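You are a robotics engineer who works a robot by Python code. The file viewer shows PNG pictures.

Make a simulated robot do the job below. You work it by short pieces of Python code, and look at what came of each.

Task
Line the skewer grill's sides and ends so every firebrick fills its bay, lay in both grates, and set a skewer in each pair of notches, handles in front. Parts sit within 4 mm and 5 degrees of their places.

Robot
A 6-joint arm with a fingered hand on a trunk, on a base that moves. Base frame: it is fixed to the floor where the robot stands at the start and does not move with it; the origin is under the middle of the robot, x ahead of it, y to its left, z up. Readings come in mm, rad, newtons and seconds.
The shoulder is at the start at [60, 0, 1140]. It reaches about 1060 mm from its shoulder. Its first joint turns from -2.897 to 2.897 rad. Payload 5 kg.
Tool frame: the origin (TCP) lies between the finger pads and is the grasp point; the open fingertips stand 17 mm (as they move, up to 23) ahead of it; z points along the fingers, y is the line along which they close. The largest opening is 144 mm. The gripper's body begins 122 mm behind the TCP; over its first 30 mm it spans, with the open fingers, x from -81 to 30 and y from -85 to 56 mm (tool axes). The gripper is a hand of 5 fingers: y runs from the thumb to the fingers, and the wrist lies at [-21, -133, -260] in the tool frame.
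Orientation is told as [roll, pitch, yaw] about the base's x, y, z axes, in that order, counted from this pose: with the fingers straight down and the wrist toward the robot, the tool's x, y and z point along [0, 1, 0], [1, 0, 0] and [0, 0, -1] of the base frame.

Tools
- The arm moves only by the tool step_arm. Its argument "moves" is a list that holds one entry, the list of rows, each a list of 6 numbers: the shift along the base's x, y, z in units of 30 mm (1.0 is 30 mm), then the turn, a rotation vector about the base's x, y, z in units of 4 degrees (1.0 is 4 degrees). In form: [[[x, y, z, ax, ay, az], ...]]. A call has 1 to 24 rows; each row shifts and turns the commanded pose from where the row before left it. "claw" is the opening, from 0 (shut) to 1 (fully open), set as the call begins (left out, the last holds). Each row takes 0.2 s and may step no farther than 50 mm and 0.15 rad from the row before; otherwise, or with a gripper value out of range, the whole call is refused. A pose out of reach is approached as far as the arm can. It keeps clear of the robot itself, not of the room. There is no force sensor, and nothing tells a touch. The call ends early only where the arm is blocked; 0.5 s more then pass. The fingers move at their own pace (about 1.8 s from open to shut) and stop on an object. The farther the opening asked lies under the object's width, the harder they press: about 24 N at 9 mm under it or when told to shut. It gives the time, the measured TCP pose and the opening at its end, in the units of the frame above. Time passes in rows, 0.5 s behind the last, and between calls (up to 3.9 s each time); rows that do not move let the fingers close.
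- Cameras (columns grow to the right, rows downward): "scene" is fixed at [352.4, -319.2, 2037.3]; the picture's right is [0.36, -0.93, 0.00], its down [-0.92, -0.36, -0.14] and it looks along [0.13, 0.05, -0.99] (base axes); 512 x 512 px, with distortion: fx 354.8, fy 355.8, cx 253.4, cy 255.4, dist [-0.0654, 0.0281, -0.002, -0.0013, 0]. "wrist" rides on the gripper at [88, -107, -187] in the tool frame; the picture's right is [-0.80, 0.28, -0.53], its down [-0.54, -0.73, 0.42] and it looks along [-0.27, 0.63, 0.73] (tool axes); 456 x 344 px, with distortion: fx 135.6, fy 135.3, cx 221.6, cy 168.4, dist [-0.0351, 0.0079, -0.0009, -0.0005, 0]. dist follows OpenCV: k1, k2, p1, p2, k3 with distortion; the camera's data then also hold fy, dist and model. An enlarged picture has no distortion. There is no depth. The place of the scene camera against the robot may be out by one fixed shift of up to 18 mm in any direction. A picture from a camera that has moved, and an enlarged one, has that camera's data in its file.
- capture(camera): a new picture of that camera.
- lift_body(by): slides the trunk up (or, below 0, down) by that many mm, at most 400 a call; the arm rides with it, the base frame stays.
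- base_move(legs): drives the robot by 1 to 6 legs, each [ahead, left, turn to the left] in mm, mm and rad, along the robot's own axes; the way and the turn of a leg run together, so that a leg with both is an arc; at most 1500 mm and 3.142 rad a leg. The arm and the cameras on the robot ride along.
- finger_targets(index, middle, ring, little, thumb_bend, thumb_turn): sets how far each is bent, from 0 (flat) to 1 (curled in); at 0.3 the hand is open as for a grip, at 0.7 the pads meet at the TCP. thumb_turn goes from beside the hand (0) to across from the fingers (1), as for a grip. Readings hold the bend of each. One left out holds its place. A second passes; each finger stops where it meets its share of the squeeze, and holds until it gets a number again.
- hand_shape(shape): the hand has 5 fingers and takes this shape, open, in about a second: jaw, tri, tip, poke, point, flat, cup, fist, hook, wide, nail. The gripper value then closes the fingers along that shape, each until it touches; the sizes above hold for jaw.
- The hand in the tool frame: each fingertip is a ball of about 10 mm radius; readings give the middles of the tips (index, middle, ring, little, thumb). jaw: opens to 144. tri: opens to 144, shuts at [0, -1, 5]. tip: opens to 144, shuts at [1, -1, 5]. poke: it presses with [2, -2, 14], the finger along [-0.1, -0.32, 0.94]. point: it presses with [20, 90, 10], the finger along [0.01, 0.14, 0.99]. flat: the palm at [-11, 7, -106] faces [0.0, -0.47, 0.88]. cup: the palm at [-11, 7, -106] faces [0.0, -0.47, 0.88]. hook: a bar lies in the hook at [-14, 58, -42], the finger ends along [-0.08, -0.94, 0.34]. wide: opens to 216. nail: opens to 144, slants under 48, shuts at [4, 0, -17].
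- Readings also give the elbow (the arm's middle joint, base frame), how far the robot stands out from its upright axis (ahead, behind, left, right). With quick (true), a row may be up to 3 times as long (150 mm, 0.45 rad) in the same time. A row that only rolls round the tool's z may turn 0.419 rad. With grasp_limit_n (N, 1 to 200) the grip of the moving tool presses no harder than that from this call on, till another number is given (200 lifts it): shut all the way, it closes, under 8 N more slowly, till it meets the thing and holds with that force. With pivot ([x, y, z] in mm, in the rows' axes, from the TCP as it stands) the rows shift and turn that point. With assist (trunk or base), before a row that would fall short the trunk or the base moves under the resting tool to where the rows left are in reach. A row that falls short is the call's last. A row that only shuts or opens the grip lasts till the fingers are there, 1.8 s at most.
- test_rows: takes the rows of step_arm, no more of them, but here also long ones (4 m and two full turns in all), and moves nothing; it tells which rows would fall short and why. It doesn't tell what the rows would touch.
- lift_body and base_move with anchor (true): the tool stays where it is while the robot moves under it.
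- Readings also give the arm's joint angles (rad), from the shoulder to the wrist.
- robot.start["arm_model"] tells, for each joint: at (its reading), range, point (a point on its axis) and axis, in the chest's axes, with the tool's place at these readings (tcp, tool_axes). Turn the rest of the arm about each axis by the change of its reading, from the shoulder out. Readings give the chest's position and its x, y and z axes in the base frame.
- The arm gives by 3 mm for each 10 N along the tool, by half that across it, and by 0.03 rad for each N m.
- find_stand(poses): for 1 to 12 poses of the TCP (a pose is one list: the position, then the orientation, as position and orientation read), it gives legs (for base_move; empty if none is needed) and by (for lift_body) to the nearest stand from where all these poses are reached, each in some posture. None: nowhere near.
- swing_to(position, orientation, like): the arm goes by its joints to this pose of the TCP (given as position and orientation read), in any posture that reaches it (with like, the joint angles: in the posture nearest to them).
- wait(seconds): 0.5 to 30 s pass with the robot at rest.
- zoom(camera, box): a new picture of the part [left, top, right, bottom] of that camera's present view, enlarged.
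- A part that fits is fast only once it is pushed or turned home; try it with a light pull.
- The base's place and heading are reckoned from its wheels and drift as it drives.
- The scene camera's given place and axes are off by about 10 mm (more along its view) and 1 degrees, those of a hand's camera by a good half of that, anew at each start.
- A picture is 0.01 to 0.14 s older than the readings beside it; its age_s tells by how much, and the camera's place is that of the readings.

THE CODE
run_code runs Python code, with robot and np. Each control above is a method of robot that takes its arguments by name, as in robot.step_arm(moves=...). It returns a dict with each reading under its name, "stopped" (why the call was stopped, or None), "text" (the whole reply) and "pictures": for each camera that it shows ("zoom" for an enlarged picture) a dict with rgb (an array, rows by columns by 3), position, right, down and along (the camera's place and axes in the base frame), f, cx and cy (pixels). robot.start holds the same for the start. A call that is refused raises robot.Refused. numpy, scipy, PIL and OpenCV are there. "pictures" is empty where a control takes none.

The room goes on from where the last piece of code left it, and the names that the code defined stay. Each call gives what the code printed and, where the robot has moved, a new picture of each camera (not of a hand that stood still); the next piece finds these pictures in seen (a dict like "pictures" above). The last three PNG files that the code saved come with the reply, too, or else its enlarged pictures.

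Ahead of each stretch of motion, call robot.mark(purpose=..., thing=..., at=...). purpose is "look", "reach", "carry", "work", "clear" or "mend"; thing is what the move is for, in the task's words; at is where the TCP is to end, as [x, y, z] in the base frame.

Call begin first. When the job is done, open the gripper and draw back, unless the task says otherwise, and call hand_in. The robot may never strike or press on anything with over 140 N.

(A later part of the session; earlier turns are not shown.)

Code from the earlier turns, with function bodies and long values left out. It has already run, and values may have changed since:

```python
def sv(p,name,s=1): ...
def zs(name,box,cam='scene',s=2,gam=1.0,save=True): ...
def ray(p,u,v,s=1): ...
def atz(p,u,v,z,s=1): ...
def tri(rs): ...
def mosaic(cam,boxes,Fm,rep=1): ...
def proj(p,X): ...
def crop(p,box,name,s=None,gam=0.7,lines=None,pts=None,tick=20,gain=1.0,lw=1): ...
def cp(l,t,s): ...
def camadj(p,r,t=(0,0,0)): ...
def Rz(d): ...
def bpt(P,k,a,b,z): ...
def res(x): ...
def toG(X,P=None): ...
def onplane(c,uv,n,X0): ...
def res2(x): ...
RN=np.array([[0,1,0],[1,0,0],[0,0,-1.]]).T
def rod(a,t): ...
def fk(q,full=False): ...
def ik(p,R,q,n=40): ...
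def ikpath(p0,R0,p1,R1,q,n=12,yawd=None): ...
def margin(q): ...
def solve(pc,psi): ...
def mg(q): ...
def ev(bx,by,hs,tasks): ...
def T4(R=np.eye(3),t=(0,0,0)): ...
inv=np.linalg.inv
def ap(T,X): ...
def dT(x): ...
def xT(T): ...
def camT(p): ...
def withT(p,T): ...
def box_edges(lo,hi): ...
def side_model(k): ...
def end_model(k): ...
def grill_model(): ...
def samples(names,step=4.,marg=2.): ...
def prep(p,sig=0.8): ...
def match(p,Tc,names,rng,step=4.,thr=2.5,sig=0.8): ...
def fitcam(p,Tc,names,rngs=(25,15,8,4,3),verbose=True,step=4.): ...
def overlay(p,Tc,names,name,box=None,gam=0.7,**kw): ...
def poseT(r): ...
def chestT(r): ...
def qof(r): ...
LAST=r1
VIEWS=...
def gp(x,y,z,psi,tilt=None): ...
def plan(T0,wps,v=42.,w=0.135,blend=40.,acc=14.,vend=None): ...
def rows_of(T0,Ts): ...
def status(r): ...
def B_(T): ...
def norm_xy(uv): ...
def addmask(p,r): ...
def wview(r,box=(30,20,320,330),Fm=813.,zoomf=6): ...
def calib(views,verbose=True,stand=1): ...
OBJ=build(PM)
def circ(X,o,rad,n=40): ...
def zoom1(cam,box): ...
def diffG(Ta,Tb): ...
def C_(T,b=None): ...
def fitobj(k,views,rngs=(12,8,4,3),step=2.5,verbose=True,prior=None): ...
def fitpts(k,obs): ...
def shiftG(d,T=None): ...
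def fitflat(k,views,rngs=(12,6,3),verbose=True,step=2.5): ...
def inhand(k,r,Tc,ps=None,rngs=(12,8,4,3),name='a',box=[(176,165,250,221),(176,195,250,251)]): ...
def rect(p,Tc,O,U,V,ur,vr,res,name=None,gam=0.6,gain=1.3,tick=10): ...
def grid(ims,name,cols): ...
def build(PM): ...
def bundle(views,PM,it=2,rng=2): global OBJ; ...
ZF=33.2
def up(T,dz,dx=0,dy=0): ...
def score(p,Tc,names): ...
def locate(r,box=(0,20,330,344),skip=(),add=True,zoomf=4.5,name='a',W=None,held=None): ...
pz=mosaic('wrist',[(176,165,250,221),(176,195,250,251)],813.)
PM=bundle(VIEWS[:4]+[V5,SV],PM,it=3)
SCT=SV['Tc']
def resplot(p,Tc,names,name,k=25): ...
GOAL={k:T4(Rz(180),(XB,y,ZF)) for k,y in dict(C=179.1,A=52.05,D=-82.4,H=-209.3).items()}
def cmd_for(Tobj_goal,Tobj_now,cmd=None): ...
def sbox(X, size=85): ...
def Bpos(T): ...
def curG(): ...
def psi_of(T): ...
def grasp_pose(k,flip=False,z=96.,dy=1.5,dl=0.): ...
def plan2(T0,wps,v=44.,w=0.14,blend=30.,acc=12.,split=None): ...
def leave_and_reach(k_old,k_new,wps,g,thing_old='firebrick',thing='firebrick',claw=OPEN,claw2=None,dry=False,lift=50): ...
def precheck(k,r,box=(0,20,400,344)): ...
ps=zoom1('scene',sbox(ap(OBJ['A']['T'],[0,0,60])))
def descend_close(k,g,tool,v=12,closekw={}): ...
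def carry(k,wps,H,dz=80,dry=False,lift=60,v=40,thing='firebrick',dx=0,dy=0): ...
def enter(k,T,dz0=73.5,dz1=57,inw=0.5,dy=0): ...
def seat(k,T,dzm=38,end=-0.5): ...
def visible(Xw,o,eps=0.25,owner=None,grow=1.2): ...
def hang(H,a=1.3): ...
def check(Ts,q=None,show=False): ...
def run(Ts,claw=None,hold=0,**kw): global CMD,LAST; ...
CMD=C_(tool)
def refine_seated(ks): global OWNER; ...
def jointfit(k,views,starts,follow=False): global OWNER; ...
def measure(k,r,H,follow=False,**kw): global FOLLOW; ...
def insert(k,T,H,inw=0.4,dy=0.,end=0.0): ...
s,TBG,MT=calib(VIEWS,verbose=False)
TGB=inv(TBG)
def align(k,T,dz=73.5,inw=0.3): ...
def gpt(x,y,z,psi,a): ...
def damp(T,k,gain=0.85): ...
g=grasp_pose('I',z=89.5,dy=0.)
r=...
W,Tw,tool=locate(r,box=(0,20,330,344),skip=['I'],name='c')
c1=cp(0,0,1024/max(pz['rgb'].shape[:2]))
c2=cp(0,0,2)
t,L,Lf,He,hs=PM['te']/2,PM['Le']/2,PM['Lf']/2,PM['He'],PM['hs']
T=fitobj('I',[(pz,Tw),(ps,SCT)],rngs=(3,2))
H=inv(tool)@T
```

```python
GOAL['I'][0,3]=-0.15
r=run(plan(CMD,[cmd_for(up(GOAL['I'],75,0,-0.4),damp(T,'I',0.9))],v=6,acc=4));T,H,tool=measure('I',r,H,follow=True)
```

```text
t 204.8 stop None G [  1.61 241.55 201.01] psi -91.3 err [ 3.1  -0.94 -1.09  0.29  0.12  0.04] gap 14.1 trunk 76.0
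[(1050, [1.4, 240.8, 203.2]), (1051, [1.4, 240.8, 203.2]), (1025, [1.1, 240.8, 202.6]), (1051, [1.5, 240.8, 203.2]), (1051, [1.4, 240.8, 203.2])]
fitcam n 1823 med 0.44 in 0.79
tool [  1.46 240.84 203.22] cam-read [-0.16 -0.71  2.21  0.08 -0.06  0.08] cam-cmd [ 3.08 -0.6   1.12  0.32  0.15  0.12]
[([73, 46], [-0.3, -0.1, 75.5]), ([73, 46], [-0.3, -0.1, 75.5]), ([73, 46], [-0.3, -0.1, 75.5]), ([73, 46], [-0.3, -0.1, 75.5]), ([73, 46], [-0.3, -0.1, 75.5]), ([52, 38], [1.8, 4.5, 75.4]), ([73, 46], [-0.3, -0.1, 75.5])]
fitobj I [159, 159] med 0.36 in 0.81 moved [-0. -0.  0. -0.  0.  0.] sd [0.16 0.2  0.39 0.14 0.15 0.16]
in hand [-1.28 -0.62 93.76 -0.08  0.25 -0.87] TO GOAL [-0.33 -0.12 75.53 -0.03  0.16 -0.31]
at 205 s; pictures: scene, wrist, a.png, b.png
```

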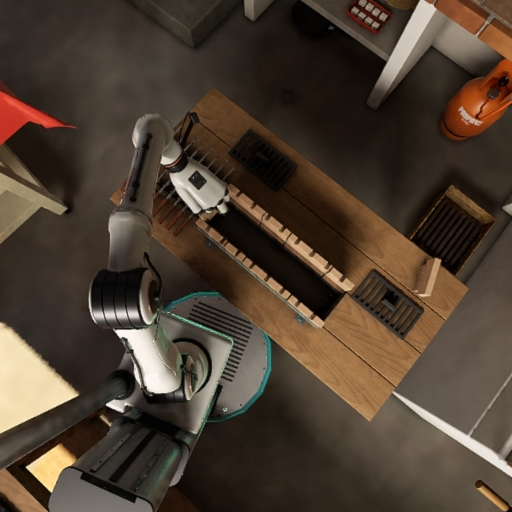

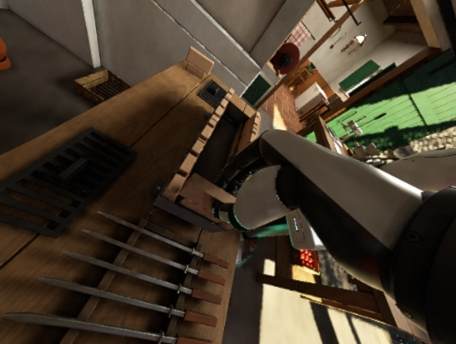

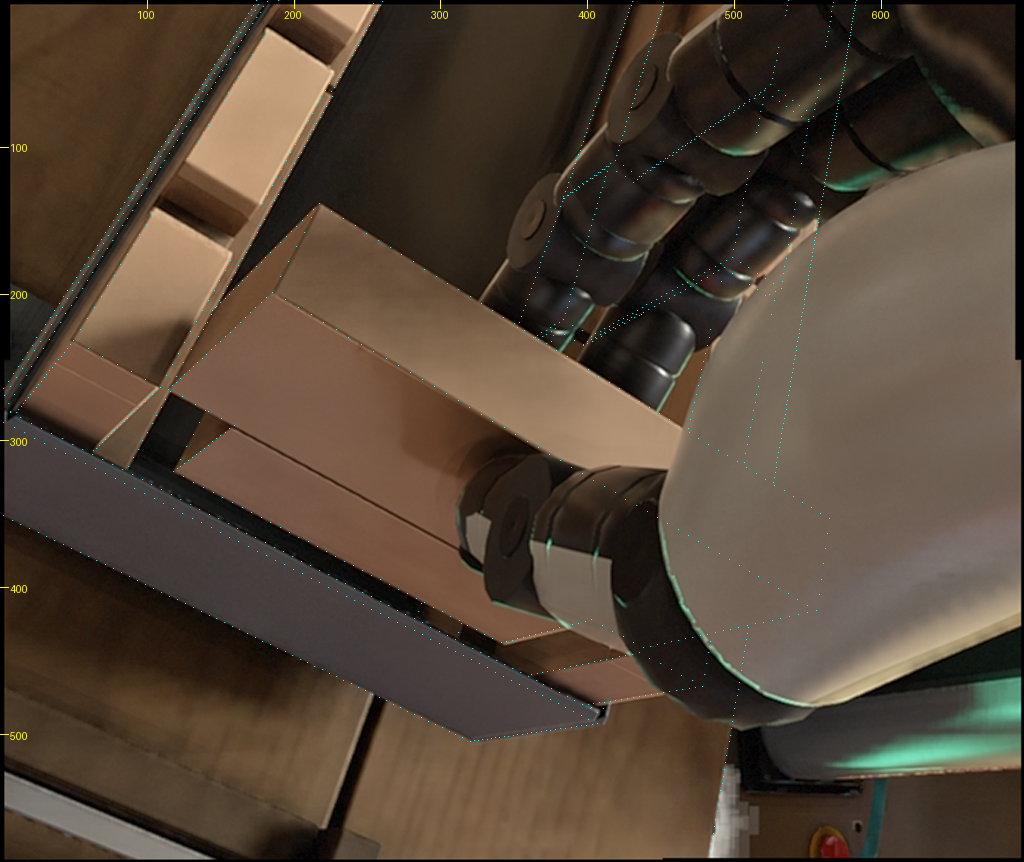

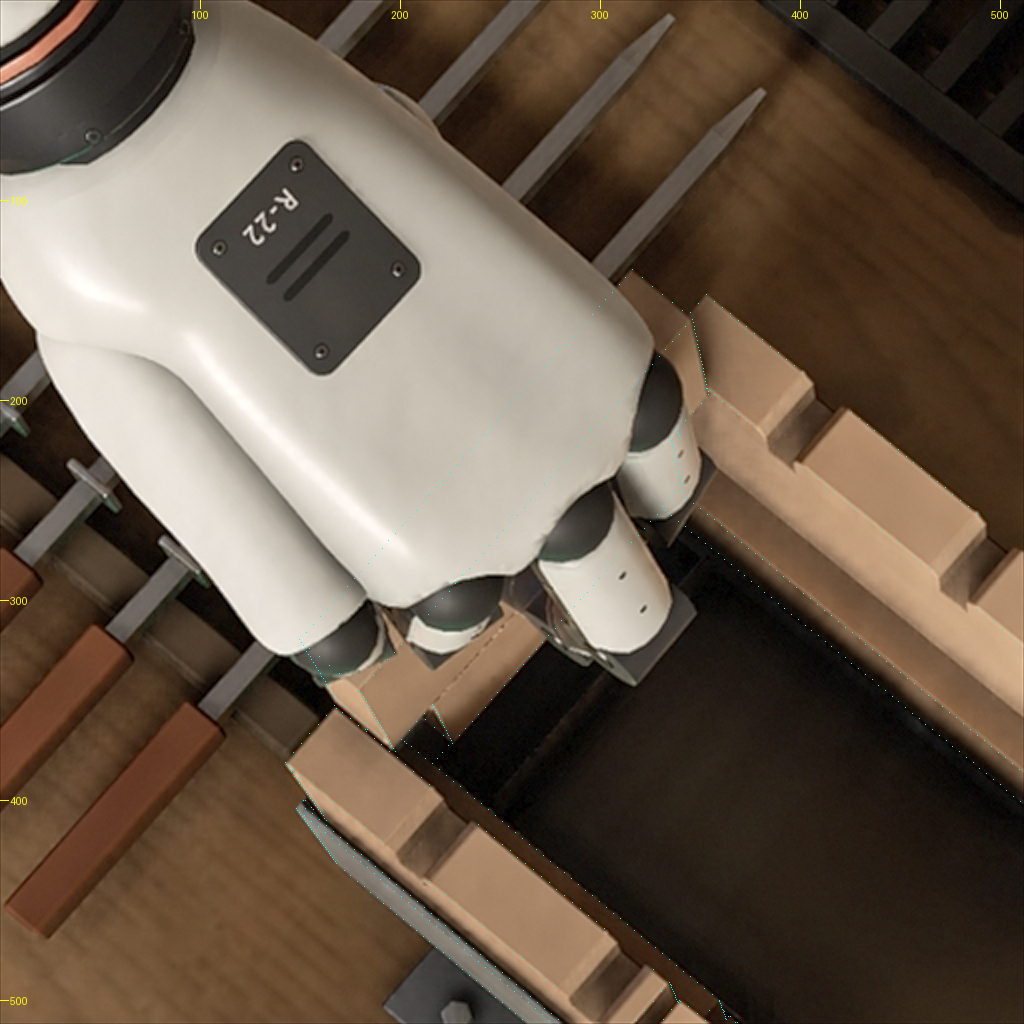

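```python
def insert_end(k,T,H,inw):
    r=run(plan(CMD,[cmd_for(up(GOAL[k],63,0,inw),T)],v=4,acc=3));T2,H2,tool=measure(k,r,H,follow=True)
    d=diffG(T2,GOAL[k]);sl=xT(inv(H)@H2)
    if d[2]>67 or np.abs(d[:2]).max()>2.5 or np.abs(d[3:]).max()>1.5 or abs(sl[2])>2.5: print('NOT seated',d,sl);return r,T2,H2,tool,False
    r=seat(k,damp(T2,k),end=-0.7);T3,H3,tool=measure(k,r,H2,follow=True);return r,T3,H3,tool,True
r,T,H,tool,ok=insert_end('I',T,H,-0.4)
```

```text
t 206.0 stop None G [  1.7  240.01 188.91] psi -90.6 err [ 2.74 -2.1  -0.66  0.53 -0.15  0.36] gap 14.1 trunk 76.0
[(1011, [1.6, 239.6, 190.6]), (1011, [1.5, 239.6, 190.5]), (1006, [1.5, 239.6, 190.6]), (1013, [1.6, 239.6, 190.6]), (1012, [1.6, 239.6, 190.6])]
fitcam n 1822 med 0.46 in 0.76
tool [  1.57 239.58 190.58] cam-read [-0.13 -0.43  1.67 -0.   -0.09  0.08] cam-cmd [ 3.13 -1.53  1.01  0.54 -0.06  0.44]
[([45, 49], [0.3, -1.3, 63.1]), ([45, 49], [0.3, -1.3, 63.1]), ([45, 50], [0.3, -1.3, 63.1]), ([45, 49], [0.3, -1.3, 63.1]), ([53, 35], [-0.4, -2.7, 64.7]), ([45, 49], [0.3, -1.3, 63.1]), ([54, 35], [-0.4, -2.7, 64.7])]
fitobj I [105, 134] med 0.34 in 0.85 moved [ 0.01  0.   -0.    0.   -0.01 -0.  ] sd [0.37 0.25 0.49 0.17 0.28 0.21]
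in hand [-1.4  -0.3  93.5  -0.25  0.12 -1.03] TO GOAL [ 0.28 -1.31 63.14  0.05 -0.1   0.48]
t 208.1 stop None G [  2.31 242.37 126.01] psi -91.1 err [ 3.76 -1.22  0.28  0.29 -0.11  0.33] gap 14.1 trunk 76.0
[(839, [2.3, 241.1, 128.0]), (839, [2.3, 241.1, 128.0]), (742, [0.8, 238.1, 127.5]), (840, [2.3, 241.1, 128.0]), (836, [2.2, 241.0, 127.9])]
fitcam n 1535 med 0.51 in 0.79
tool [  2.31 241.07 128.02] cam-read [-0.   -1.31  2.01  0.22 -0.13  0.09] cam-cmd [ 3.95 -1.25  2.29  0.53 -0.14  0.42]
[([14, 20], [0.5, -0.9, 0.4]), ([14, 19], [0.4, -1.4, 0.4]), ([13, 13], [1.7, 1.5, -0.1]), ([13, 21], [0.6, -0.8, 0.2]), ([13, 20], [0.5, -0.9, 0.3]), ([13, 20], [0.5, -0.9, 0.3]), ([14, 19], [0.4, -1.4, 0.4])]
fitobj I [33, 56] med 0.25 in 0.83 moved [-0.07  0.04 -0.1   0.12  0.06  0.03] sd [0.49 0.68 0.74 0.67 0.41 0.37]
in hand [-1.8   0.63 93.8  -0.74 -0.28 -0.83] TO GOAL [ 0.56 -0.83  0.27 -0.49  0.34 -0.22]
at 208 s; pictures: scene, wrist, a.png, b.png
```

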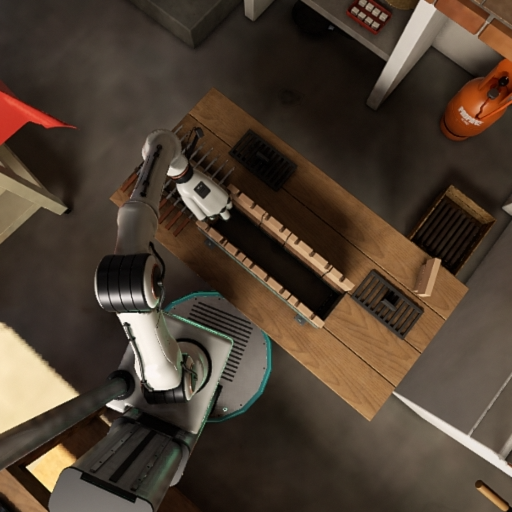

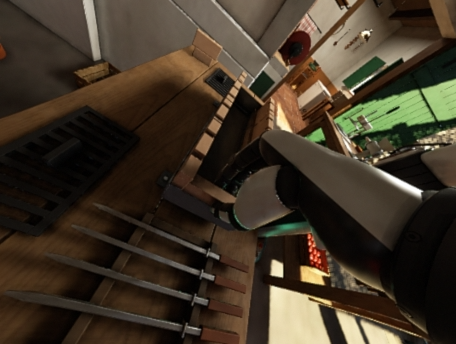

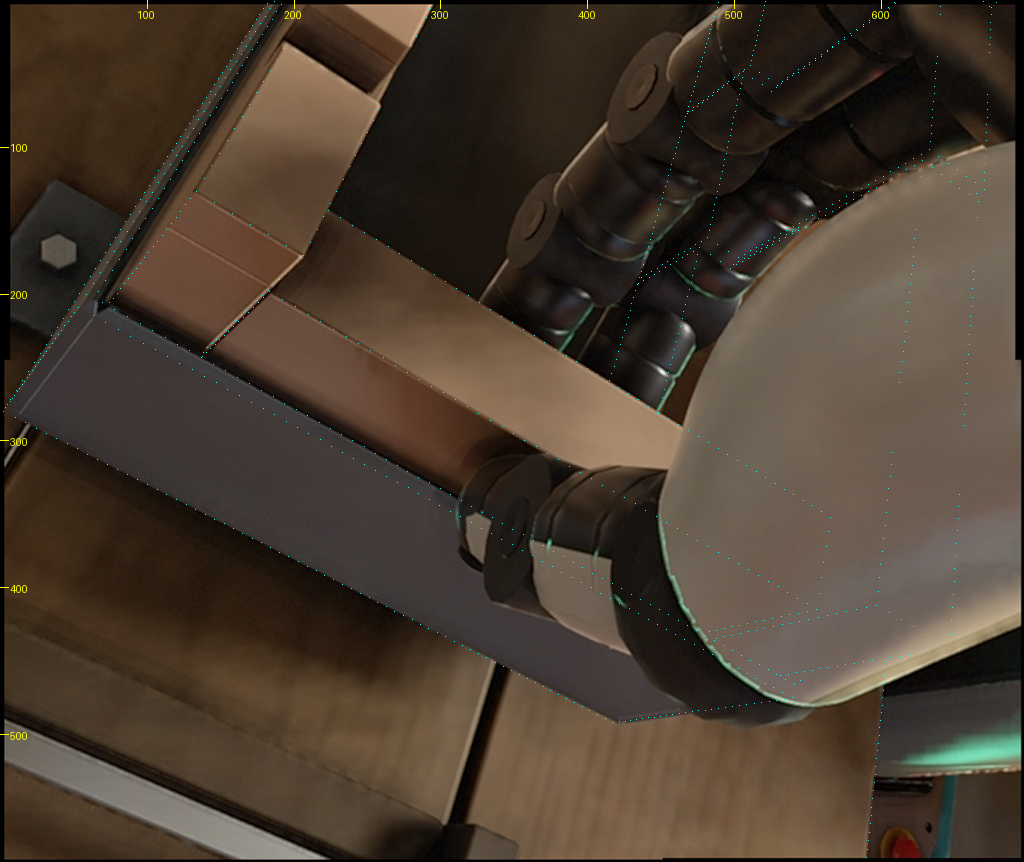

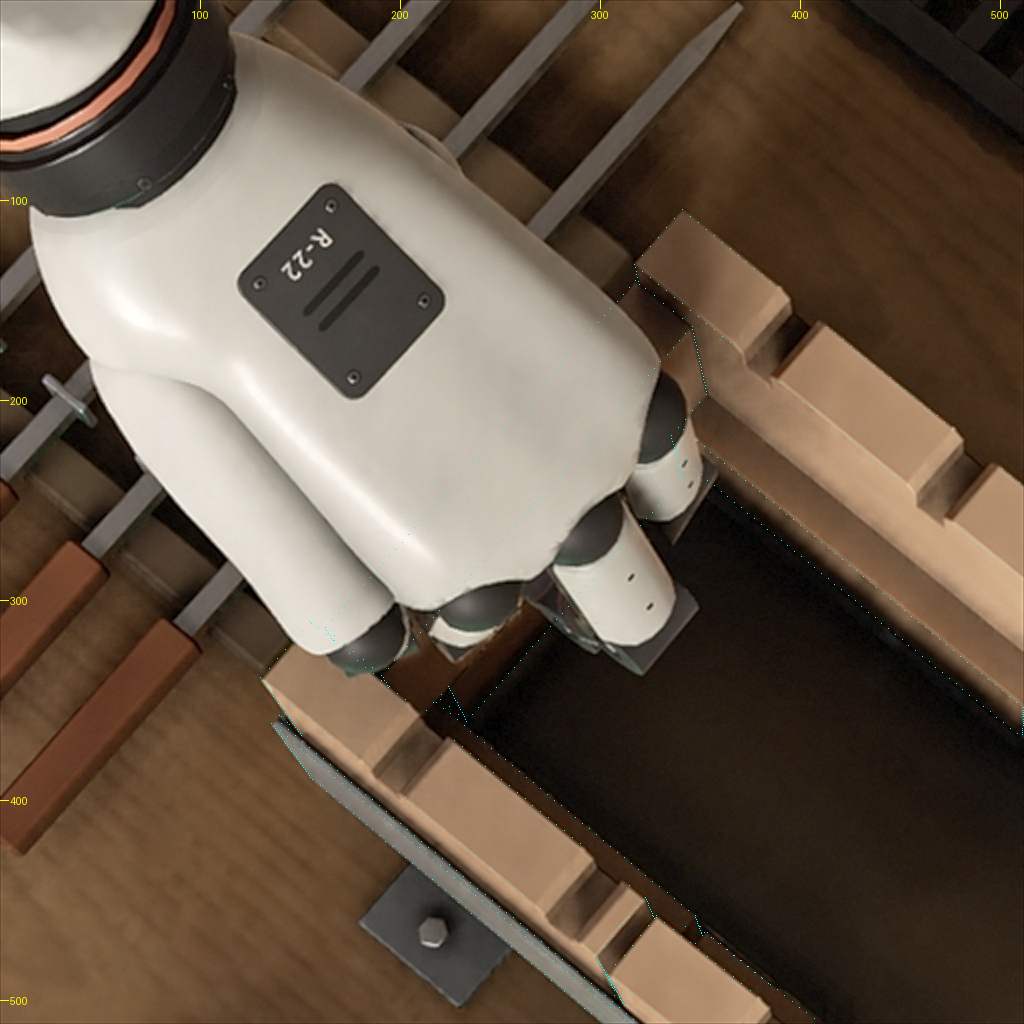

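```python
ps=zoom1('scene',sbox([0,-225,110],70));overlay(ps,SCT,list(OBJ),'c',gain=1.2)
OBJ['I']['T']=GOAL['I'].copy();BIAS=np.array([3.5,-0.5,0.8,0,0,0])
g=grasp_pose('J',z=89.5,dy=0.);print(psi_of(g))
r=leave_and_reach('I','J',[gp(60,60,200,-88),gp(235,-400,175,-73),up(g,36)],g,lift=55)
if r: refine_seated('CEIHB');tool=precheck('J',r)
```

```text
-70.77019622308832
rows 25 ikerr 0.0002 elbow 0.90..1.85 J5 -1.10..-0.86 J6 0.98..1.82 J7 0.84..1.99 maxstep 0.14 
rows 4 ikerr 0.0002 elbow 0.90..0.92 J5 -0.88..-0.86 J6 0.93..0.99 J7 0.84..0.90 maxstep 0.02 
[4, 21]
t 210.8 stop None G [  2.91 235.78 173.91] psi -91.1 err [ 2.31 -2.06 -1.74  0.39 -0.14  0.23] gap 46.5 trunk 76.0
t 215.5 stop None G [ 277.32 -443.84  125.73] psi -70.7 err [ 0.79 -5.09  1.03  0.79  0.    0.08] gap 46.5 trunk 76.0
C 120 0.24 [-0.62 -1.18  0.    0.    0.    0.03]
E 97 0.45 [0.6  0.25 0.   0.   0.   0.34]
  kept
I 76 0.1 [ 0.78 -0.55  0.    0.    0.   -0.19]
H 75 0.14 [-1.5   0.34  0.    0.    0.   -0.28]
B 48 0.24 [-0.05 -0.73  0.    0.    0.   -0.55]
[(212, [276.2, -444.0, 128.2]), (212, [276.2, -444.0, 128.2]), (154, [276.2, -448.4, 123.7]), (212, [276.2, -444.0, 128.2]), (210, [274.8, -445.2, 127.0])]
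fitcam n 215 med 0.04 in 1.0
tool [ 276.24 -444.02  128.16] cam-read [-1.08 -0.18  2.43  0.13 -0.06  0.02] cam-cmd [ 1.3  -4.74  3.46  0.87  0.2   0.11]
fitflat J [194, 182] med 0.43 in 0.68 moved [-0.14 -0.57  0.15] at [ 277.86 -439.83    0.      0.      0.    -70.62]
at 215 s; pictures: scene, wrist, c.png, a.png, b.png
```

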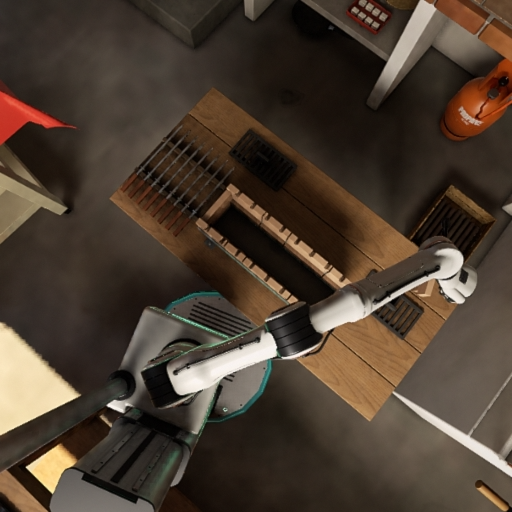

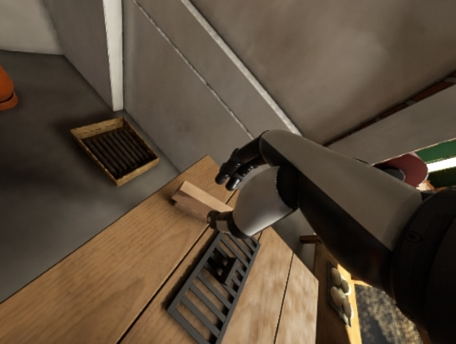

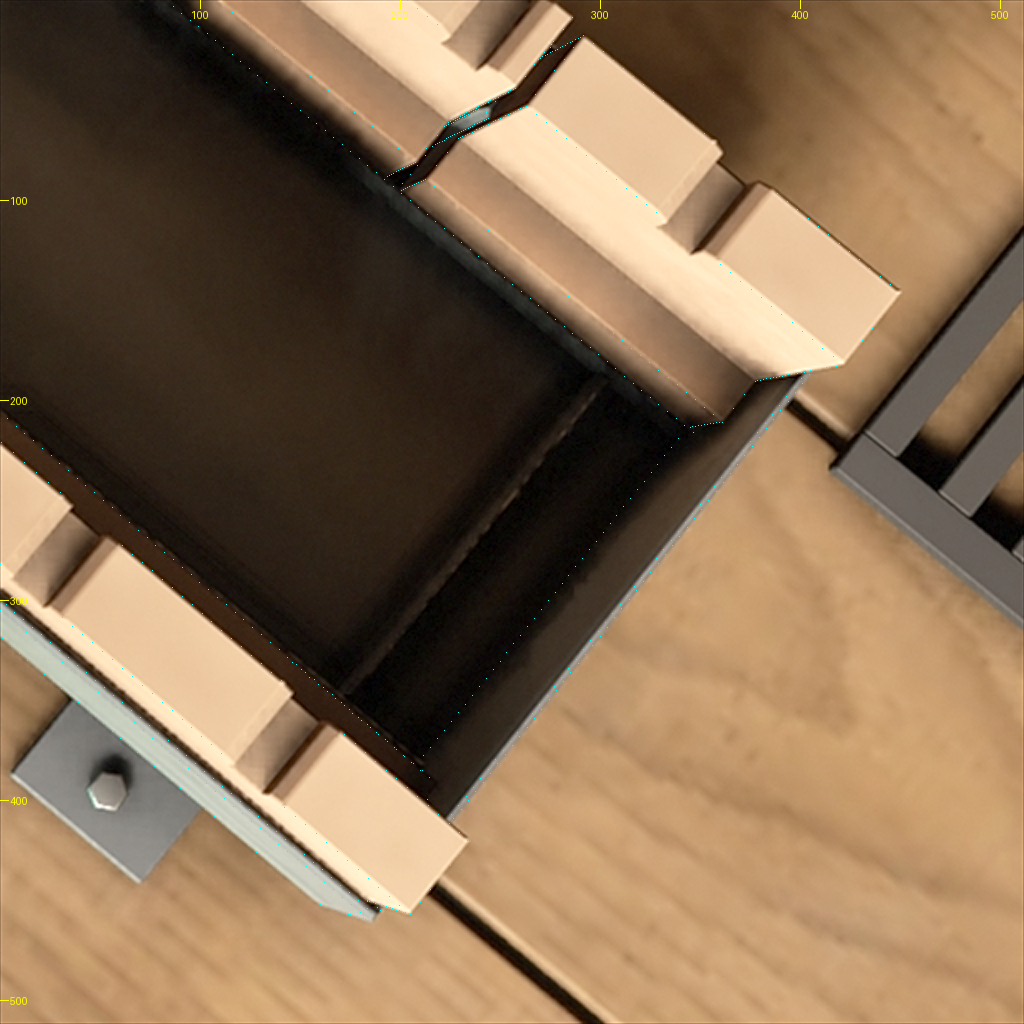

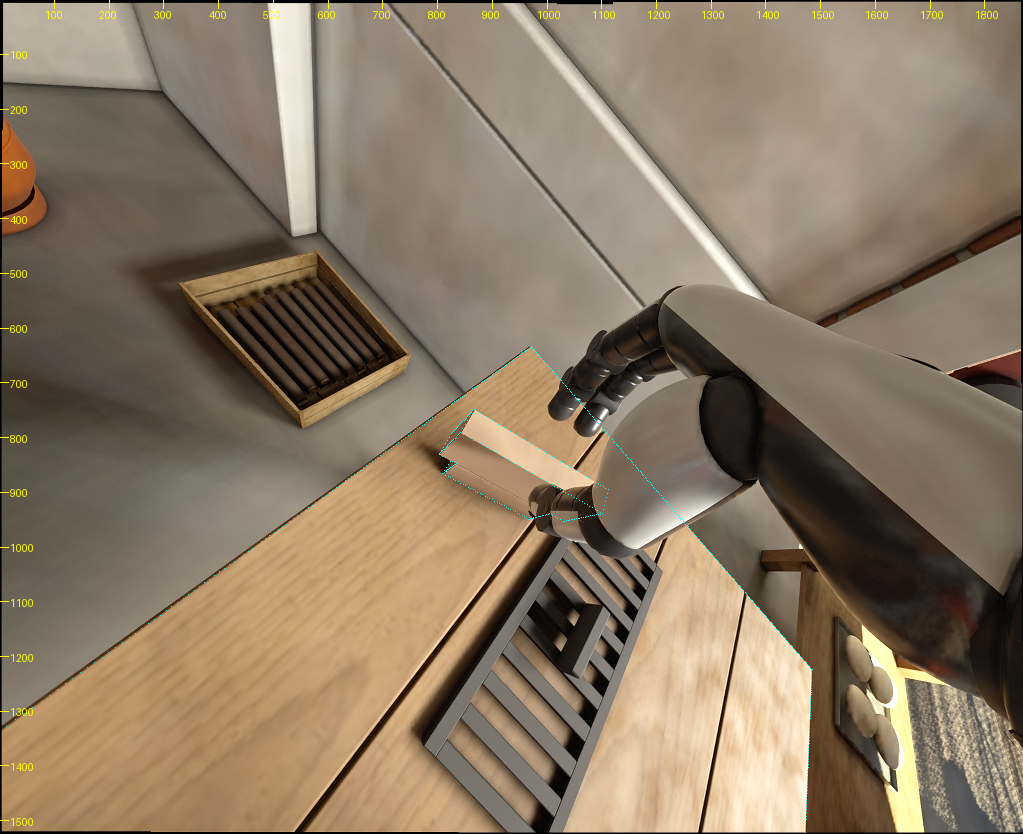

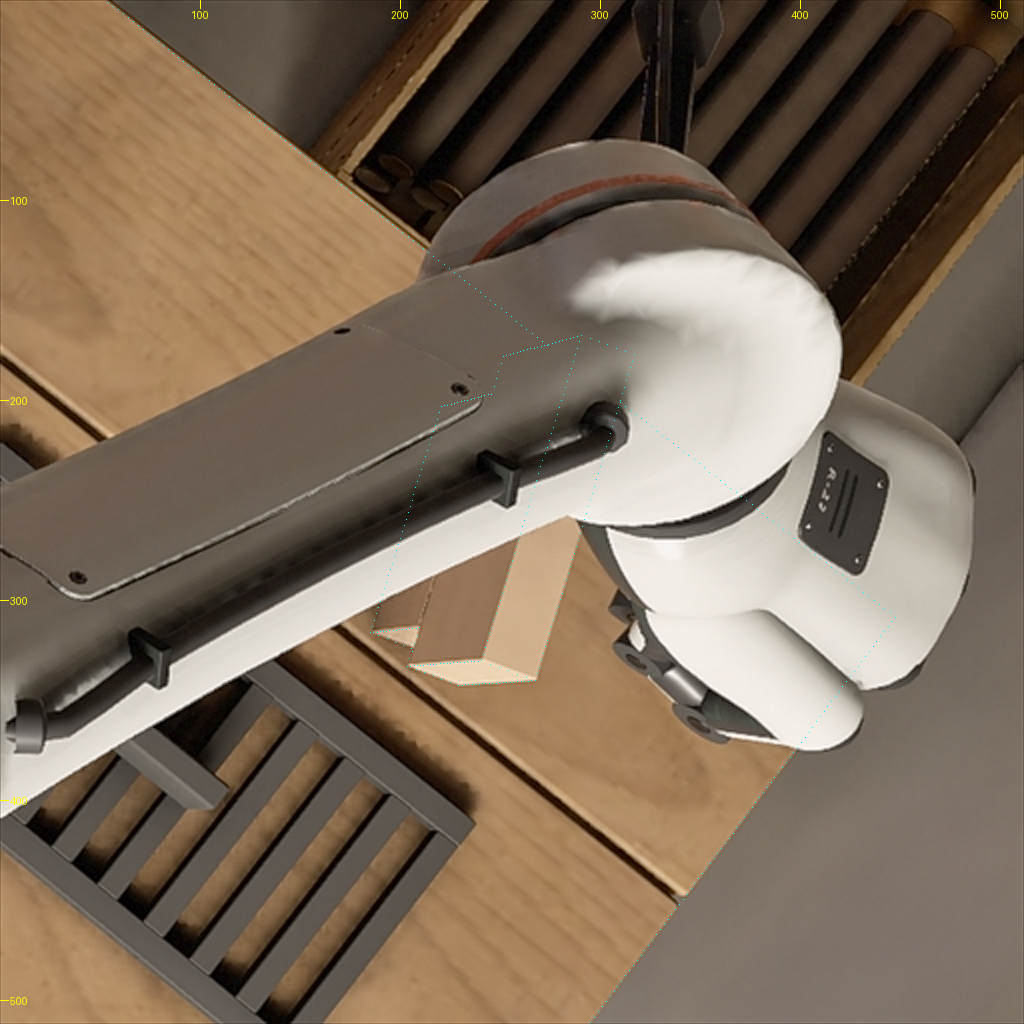

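```python
import inspect
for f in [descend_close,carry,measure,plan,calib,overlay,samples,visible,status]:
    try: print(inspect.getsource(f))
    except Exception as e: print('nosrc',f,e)
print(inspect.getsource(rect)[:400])
print(OBJ['J']['B'], np.array(OBJ['J']['E']).shape)
print(OBJ['table']['E'],OBJ['table']['B'])
W=wview(LAST,box=(60,40,400,330),Fm=135.6*4.5,zoomf=4.5)
overlay(W,tool@MT,list(OBJ),'a',gain=1.2)
```

```text
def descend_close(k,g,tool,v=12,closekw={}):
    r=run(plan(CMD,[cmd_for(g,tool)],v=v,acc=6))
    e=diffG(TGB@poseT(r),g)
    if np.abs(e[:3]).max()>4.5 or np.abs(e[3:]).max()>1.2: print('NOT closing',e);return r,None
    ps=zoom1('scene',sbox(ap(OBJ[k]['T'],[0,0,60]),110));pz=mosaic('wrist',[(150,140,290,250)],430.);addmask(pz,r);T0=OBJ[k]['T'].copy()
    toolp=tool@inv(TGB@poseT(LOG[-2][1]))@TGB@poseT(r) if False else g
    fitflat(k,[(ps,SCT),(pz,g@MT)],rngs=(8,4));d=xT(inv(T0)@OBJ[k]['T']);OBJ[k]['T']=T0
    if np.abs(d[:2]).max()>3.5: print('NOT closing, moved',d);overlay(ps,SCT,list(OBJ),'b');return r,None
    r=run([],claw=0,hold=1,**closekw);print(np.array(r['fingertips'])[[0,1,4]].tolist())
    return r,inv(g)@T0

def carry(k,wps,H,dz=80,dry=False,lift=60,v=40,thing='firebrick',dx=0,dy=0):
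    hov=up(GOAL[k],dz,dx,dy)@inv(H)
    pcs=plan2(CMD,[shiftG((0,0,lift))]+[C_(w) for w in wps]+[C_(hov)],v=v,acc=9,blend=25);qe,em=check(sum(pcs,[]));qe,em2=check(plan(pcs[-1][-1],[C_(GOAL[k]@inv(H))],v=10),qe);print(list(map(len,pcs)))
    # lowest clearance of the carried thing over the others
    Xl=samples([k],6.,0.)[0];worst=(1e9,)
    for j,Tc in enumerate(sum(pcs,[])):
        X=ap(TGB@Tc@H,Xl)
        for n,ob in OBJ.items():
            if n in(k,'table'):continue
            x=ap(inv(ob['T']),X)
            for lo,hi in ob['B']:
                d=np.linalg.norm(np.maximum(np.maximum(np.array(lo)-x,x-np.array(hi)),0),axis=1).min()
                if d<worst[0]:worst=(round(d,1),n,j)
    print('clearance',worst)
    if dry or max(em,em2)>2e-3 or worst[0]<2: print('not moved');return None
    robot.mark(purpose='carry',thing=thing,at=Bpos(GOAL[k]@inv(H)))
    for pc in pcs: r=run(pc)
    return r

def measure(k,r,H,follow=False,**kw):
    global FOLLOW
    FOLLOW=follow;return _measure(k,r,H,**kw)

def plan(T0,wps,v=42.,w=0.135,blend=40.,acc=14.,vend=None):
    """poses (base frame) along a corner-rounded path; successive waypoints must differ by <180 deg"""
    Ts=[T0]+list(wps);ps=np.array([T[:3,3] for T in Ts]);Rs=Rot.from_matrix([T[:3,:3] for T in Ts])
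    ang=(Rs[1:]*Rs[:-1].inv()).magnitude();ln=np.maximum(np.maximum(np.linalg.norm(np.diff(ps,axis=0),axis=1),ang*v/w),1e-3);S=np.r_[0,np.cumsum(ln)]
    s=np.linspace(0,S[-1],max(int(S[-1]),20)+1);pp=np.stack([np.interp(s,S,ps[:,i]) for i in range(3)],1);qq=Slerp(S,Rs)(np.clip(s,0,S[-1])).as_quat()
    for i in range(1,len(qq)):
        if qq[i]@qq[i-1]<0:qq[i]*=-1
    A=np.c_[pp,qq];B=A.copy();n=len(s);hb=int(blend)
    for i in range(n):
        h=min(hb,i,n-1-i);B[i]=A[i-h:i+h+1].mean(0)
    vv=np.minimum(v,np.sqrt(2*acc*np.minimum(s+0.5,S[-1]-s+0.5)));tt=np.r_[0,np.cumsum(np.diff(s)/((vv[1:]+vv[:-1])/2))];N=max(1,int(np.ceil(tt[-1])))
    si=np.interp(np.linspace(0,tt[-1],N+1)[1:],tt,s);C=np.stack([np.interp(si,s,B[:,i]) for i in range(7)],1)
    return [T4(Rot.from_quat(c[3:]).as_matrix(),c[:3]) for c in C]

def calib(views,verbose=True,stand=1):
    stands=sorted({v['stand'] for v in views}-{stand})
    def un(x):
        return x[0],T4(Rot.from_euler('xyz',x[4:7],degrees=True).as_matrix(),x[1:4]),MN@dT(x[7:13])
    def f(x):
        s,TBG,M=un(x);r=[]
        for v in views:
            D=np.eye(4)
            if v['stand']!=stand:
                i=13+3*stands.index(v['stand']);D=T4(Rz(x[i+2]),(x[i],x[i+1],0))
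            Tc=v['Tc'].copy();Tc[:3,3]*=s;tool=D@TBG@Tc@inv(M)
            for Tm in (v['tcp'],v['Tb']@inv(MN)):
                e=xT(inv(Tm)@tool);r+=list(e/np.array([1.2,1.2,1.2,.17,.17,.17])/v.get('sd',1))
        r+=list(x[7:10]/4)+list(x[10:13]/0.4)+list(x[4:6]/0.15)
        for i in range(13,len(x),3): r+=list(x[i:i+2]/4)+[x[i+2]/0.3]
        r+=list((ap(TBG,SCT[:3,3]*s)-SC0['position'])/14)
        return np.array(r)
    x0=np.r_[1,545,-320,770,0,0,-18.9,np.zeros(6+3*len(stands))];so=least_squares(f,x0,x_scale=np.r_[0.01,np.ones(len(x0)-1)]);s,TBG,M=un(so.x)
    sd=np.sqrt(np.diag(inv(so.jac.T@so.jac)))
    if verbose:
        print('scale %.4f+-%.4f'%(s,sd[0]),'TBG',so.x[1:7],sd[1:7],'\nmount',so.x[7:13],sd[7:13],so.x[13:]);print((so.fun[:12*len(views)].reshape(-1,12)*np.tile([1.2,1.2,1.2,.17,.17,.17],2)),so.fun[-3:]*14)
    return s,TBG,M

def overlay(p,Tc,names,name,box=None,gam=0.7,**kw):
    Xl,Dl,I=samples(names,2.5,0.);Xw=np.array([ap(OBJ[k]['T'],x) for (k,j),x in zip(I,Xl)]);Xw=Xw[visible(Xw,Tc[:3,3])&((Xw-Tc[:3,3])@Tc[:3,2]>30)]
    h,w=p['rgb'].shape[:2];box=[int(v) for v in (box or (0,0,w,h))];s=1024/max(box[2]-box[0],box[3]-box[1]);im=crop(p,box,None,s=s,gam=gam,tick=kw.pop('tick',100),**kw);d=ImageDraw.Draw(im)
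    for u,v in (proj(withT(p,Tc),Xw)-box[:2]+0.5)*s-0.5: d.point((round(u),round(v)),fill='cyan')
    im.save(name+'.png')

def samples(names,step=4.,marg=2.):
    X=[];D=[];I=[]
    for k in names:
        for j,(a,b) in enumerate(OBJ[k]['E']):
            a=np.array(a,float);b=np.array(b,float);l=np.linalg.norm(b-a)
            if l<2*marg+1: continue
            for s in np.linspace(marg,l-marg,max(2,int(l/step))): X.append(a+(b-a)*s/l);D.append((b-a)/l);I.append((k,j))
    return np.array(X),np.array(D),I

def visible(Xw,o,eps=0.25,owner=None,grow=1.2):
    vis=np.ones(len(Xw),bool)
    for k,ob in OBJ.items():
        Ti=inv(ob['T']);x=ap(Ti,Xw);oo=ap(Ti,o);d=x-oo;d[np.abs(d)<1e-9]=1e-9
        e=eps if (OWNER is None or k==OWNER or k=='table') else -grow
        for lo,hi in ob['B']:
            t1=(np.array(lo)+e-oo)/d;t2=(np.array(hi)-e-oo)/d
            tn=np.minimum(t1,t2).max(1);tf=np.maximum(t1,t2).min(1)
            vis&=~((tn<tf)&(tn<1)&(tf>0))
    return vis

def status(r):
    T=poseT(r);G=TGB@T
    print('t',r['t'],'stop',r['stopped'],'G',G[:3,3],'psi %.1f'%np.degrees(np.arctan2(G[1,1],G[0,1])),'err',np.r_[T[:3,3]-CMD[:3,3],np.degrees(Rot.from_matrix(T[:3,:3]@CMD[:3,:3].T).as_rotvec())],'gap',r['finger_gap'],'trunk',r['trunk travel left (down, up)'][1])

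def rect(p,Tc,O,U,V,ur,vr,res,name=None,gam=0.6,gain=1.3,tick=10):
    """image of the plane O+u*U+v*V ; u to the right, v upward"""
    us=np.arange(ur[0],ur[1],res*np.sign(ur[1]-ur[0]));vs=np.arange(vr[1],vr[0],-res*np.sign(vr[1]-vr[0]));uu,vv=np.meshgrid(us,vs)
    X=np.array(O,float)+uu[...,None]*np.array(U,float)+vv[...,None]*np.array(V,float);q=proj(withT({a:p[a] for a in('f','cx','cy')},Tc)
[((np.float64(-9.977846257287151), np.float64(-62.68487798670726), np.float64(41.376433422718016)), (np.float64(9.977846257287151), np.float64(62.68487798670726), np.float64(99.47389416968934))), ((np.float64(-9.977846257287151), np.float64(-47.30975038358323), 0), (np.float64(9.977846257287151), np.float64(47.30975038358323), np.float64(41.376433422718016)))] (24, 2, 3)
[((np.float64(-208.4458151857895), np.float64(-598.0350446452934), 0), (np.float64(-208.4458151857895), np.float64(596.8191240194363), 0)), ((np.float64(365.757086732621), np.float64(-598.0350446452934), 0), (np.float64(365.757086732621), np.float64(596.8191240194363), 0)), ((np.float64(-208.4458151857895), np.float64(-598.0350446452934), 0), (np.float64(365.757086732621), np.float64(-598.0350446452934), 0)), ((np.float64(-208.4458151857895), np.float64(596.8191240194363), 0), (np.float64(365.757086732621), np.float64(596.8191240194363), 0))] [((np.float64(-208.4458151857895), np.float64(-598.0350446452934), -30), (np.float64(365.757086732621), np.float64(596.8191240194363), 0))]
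at 215 s; pictures: a.png
```

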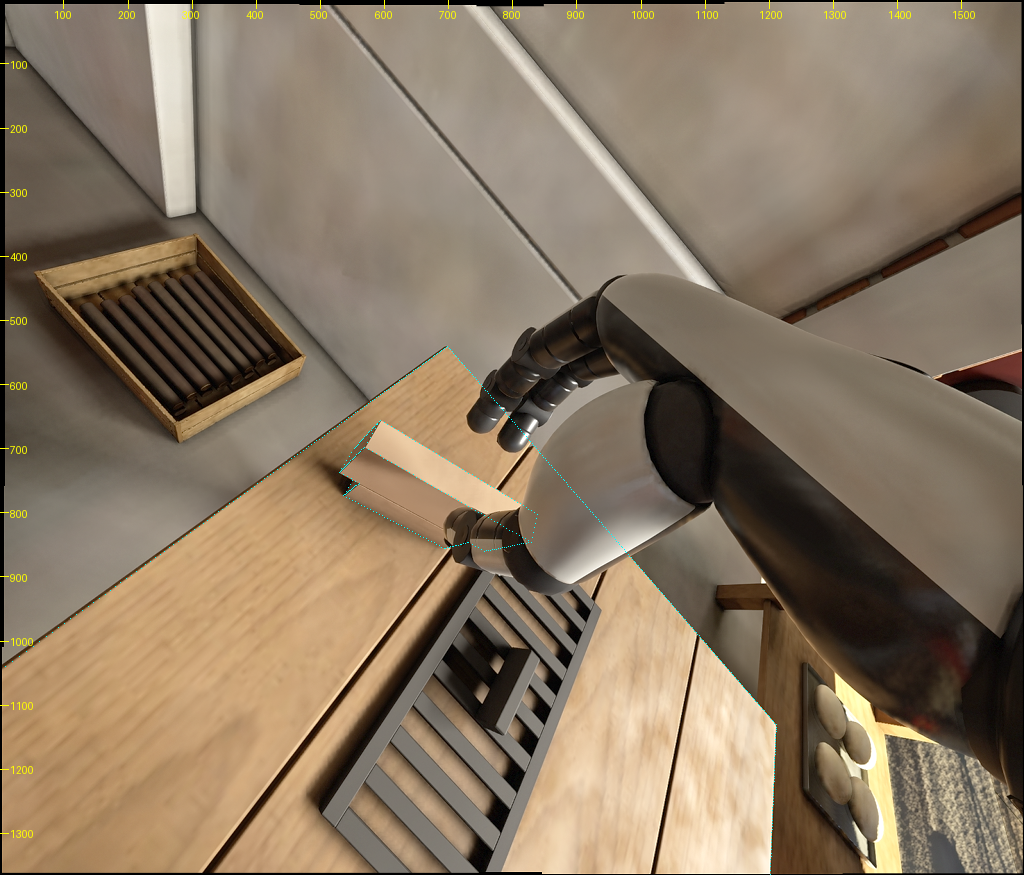

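```python
WJ=(W,tool@MT)
VIEWS.pop()
GOAL['J'][0,3]=-1.0
g=grasp_pose('J',z=89.5,dy=0.)
print(xT(g), diffG(g,tool))
robot.mark(purpose='reach',thing='firebrick',at=Bpos(g))
r,H=descend_close('J',g,tool,v=10)
print(xT(H) if H is not None else None)
if H is not None:
    carry('J',[gp(200,-390,230,-75),gp(20,-260,260,-88),gp(0,-241,250,-90)],H,dz=81,dry=True,lift=50)
```

```text
[ 277.86 -439.83   89.5   177.43   30.29    0.  ] [  1.62   4.18 -38.66  -0.87  -0.2    0.04]
t 217.7 stop None G [ 276.85 -435.1    88.23] psi -70.7 err [ 0.28 -0.05  2.26  0.42  0.13  0.04] gap 46.5 trunk 76.0
NOT closing [-1.01  4.73 -1.27 -0.52  0.06 -0.06]
None
at 218 s; pictures: scene, wrist
```

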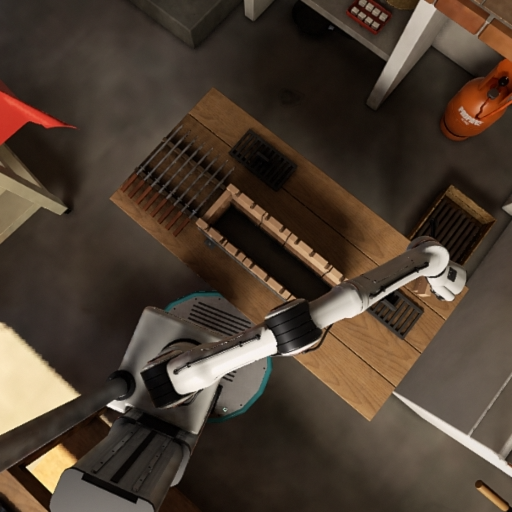

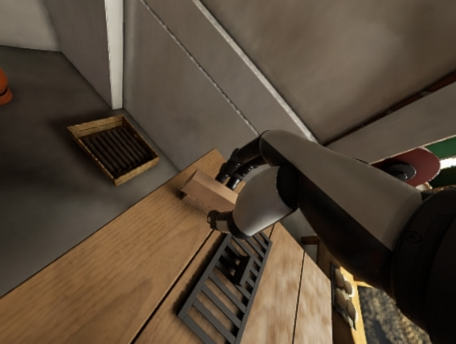

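```python
r=LAST
W=wview(r,box=(60,100,400,340),Fm=135.6*4.5,zoomf=4.5)
pred=TGB@poseT(r)@MT
T1=fitcam(W,pred,['table','J'],rngs=(20,12,8,4,3,2))
print(diffG(T1@inv(MT),g),diffG(pred@inv(MT),g))
overlay(W,T1,list(OBJ),'a',gain=1.2)
overlay(W,pred,list(OBJ),'b',gain=1.2,box=(300,100,1000,900))
print(r['fingertips'])
```

```text
fitcam n 293 med 0.11 in 0.84
[-0.59  5.17  0.12 -0.4   0.02  0.01] [-1.01  4.73 -1.27 -0.52  0.06 -0.06]
[[12.5, 34.6, 6.8], [-13.2, 34.6, 5.7], [-34.2, -10.0, -78.7], [-51.4, -12.3, -86.9], [-0.5, -34.4, 3.7]]
at 218 s; pictures: a.png, b.png
```

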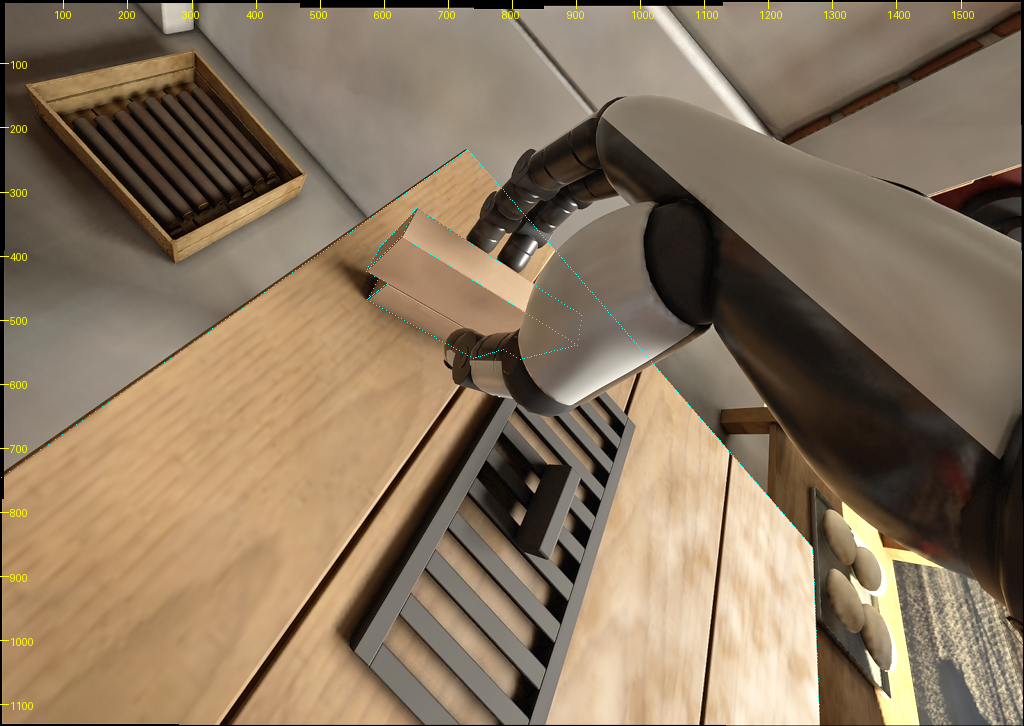

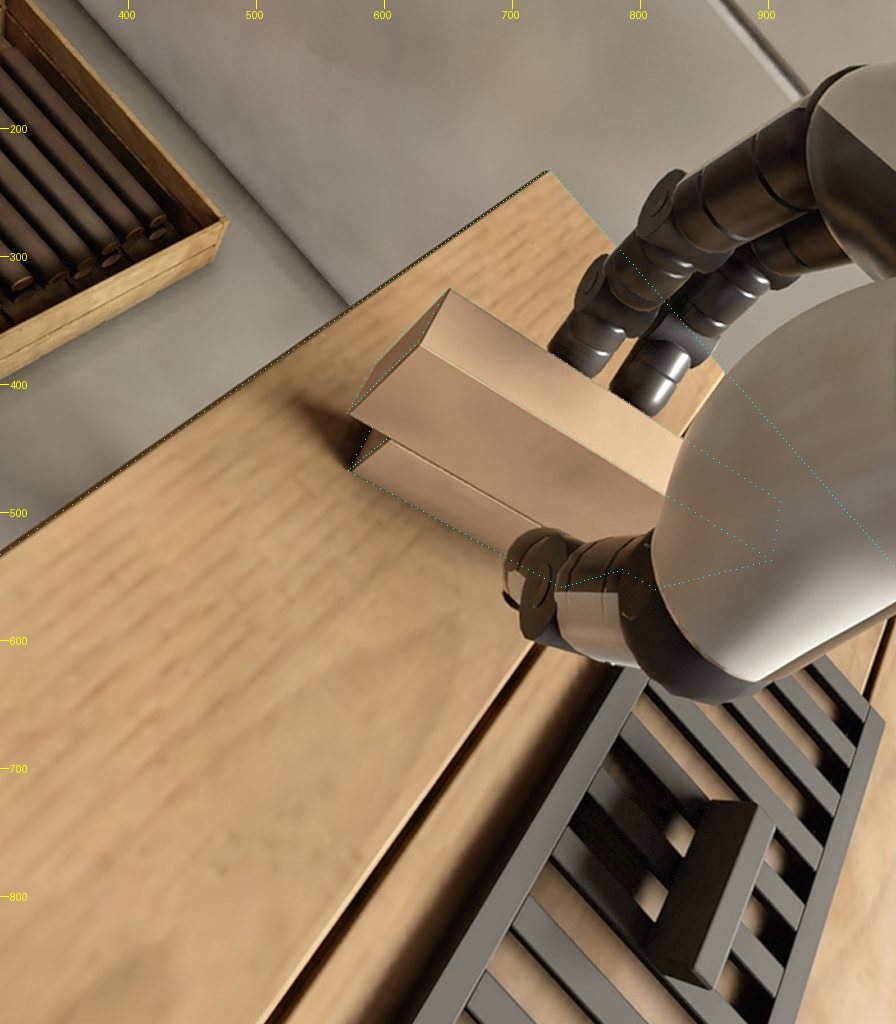

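```python
WJ2=(W,T1)
toolJ=T1@inv(MT)
r=run([shiftG((0.8,-3.2,0))])
e=diffG(TGB@poseT(r),g);print(e)
if abs(e[1])<3:
    r=run([],claw=0,hold=1);print(np.array(r['fingertips'])[[0,1,4]].tolist())
    H=inv(TGB@poseT(r))@OBJ['J']['T'];print(xT(H))
    carry('J',[gp(200,-390,230,-75),gp(20,-260,260,-88),gp(0,-241,250,-90)],H,dz=81,dry=True,lift=50)
```

```text
t 218.1 stop None G [ 279.46 -437.49   87.13] psi -70.7 err [2.25 0.14 1.16 0.53 0.13 0.04] gap 46.5 trunk 76.0
[ 1.6   2.34 -2.37 -0.41  0.09 -0.06]
t 220.2 stop None G [ 278.67 -438.29   87.33] psi -70.7 err [ 1.25 -0.36  1.36  0.42  0.13  0.04] gap 16.6 trunk 76.0
[[12.8, 16.1, 5.4], [-13.1, 15.8, 5.2], [0.1, -18.8, 3.8]]
[  -0.93    0.47   87.34 -127.   -126.86   -0.27]
rows 16 ikerr 0.0001 elbow 0.92..2.12 J5 -1.12..-0.89 J6 0.93..1.20 J7 0.88..1.54 maxstep 0.14 
rows 9 ikerr 0.0000 elbow 2.12..2.18 J5 -1.19..-1.12 J6 0.97..1.12 J7 1.54..1.79 maxstep 0.03 
[16]
clearance (np.float64(7.8), 'B', 15)
not moved
at 220 s; pictures: scene, wrist
```

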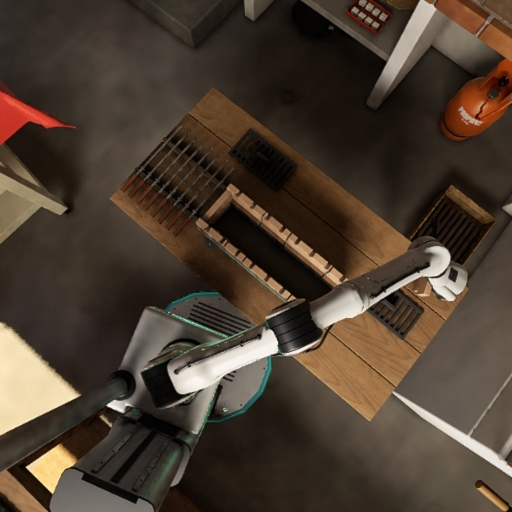

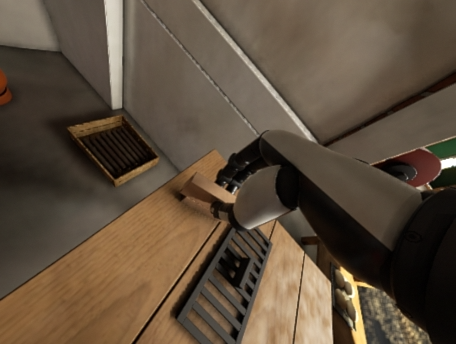

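```python
H=H.copy();H[2,3]=89.0;H[1,3]=-0.5
r=carry('J',[gp(200,-390,230,-75),gp(20,-260,260,-88),gp(0,-241,250,-90)],H,dz=81,lift=50)
T,H2,tool=measure('J',r,H)
```

```text
rows 16 ikerr 0.0001 elbow 0.92..2.12 J5 -1.12..-0.89 J6 0.93..1.20 J7 0.88..1.53 maxstep 0.14 
rows 9 ikerr 0.0000 elbow 2.12..2.17 J5 -1.19..-1.12 J6 0.97..1.13 J7 1.53..1.78 maxstep 0.03 
[16]
clearance (np.float64(7.8), 'B', 15)
t 223.8 stop None G [  -1.43 -241.26  203.12] psi -89.8 err [ 1.6  -0.85 -0.02  0.29  0.03  0.24] gap 15.9 trunk 76.0
[(651, [-1.0, -241.0, 205.2]), (652, [-0.9, -241.1, 205.3]), (307, [-3.9, -242.3, 204.9]), (652, [-0.9, -241.1, 205.3]), (485, [-1.9, -241.0, 204.4])]
fitcam n 942 med 0.22 in 0.85
tool [  -0.93 -241.07  205.33] cam-read [ 0.5   0.19  2.2   0.03 -0.21  0.03] cam-cmd [ 2.29 -0.1   2.18  0.3  -0.08  0.27]
[([69, 38], [-1.6, 0.6, 82.7]), ([68, 38], [-1.6, 0.6, 82.6]), ([69, 38], [-1.6, 0.6, 82.7]), ([68, 39], [-1.6, 0.6, 82.6]), ([68, 38], [-1.6, 0.6, 82.6]), ([68, 39], [-1.6, 0.6, 82.6]), ([68, 39], [-1.6, 0.6, 82.5])]
fitobj J [149, 126] med 0.32 in 0.83 moved [-0.01  0.01  0.03  0.01 -0.01 -0.  ] sd [0.23 0.24 0.63 0.18 0.13 0.18]
in hand [-1.44 -0.25 88.8  -0.73  0.12  0.7 ] TO GOAL [-1.58  0.61 82.58 -0.9   0.02 -0.49]
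at 224 s; pictures: scene, wrist, a.png, b.png
```

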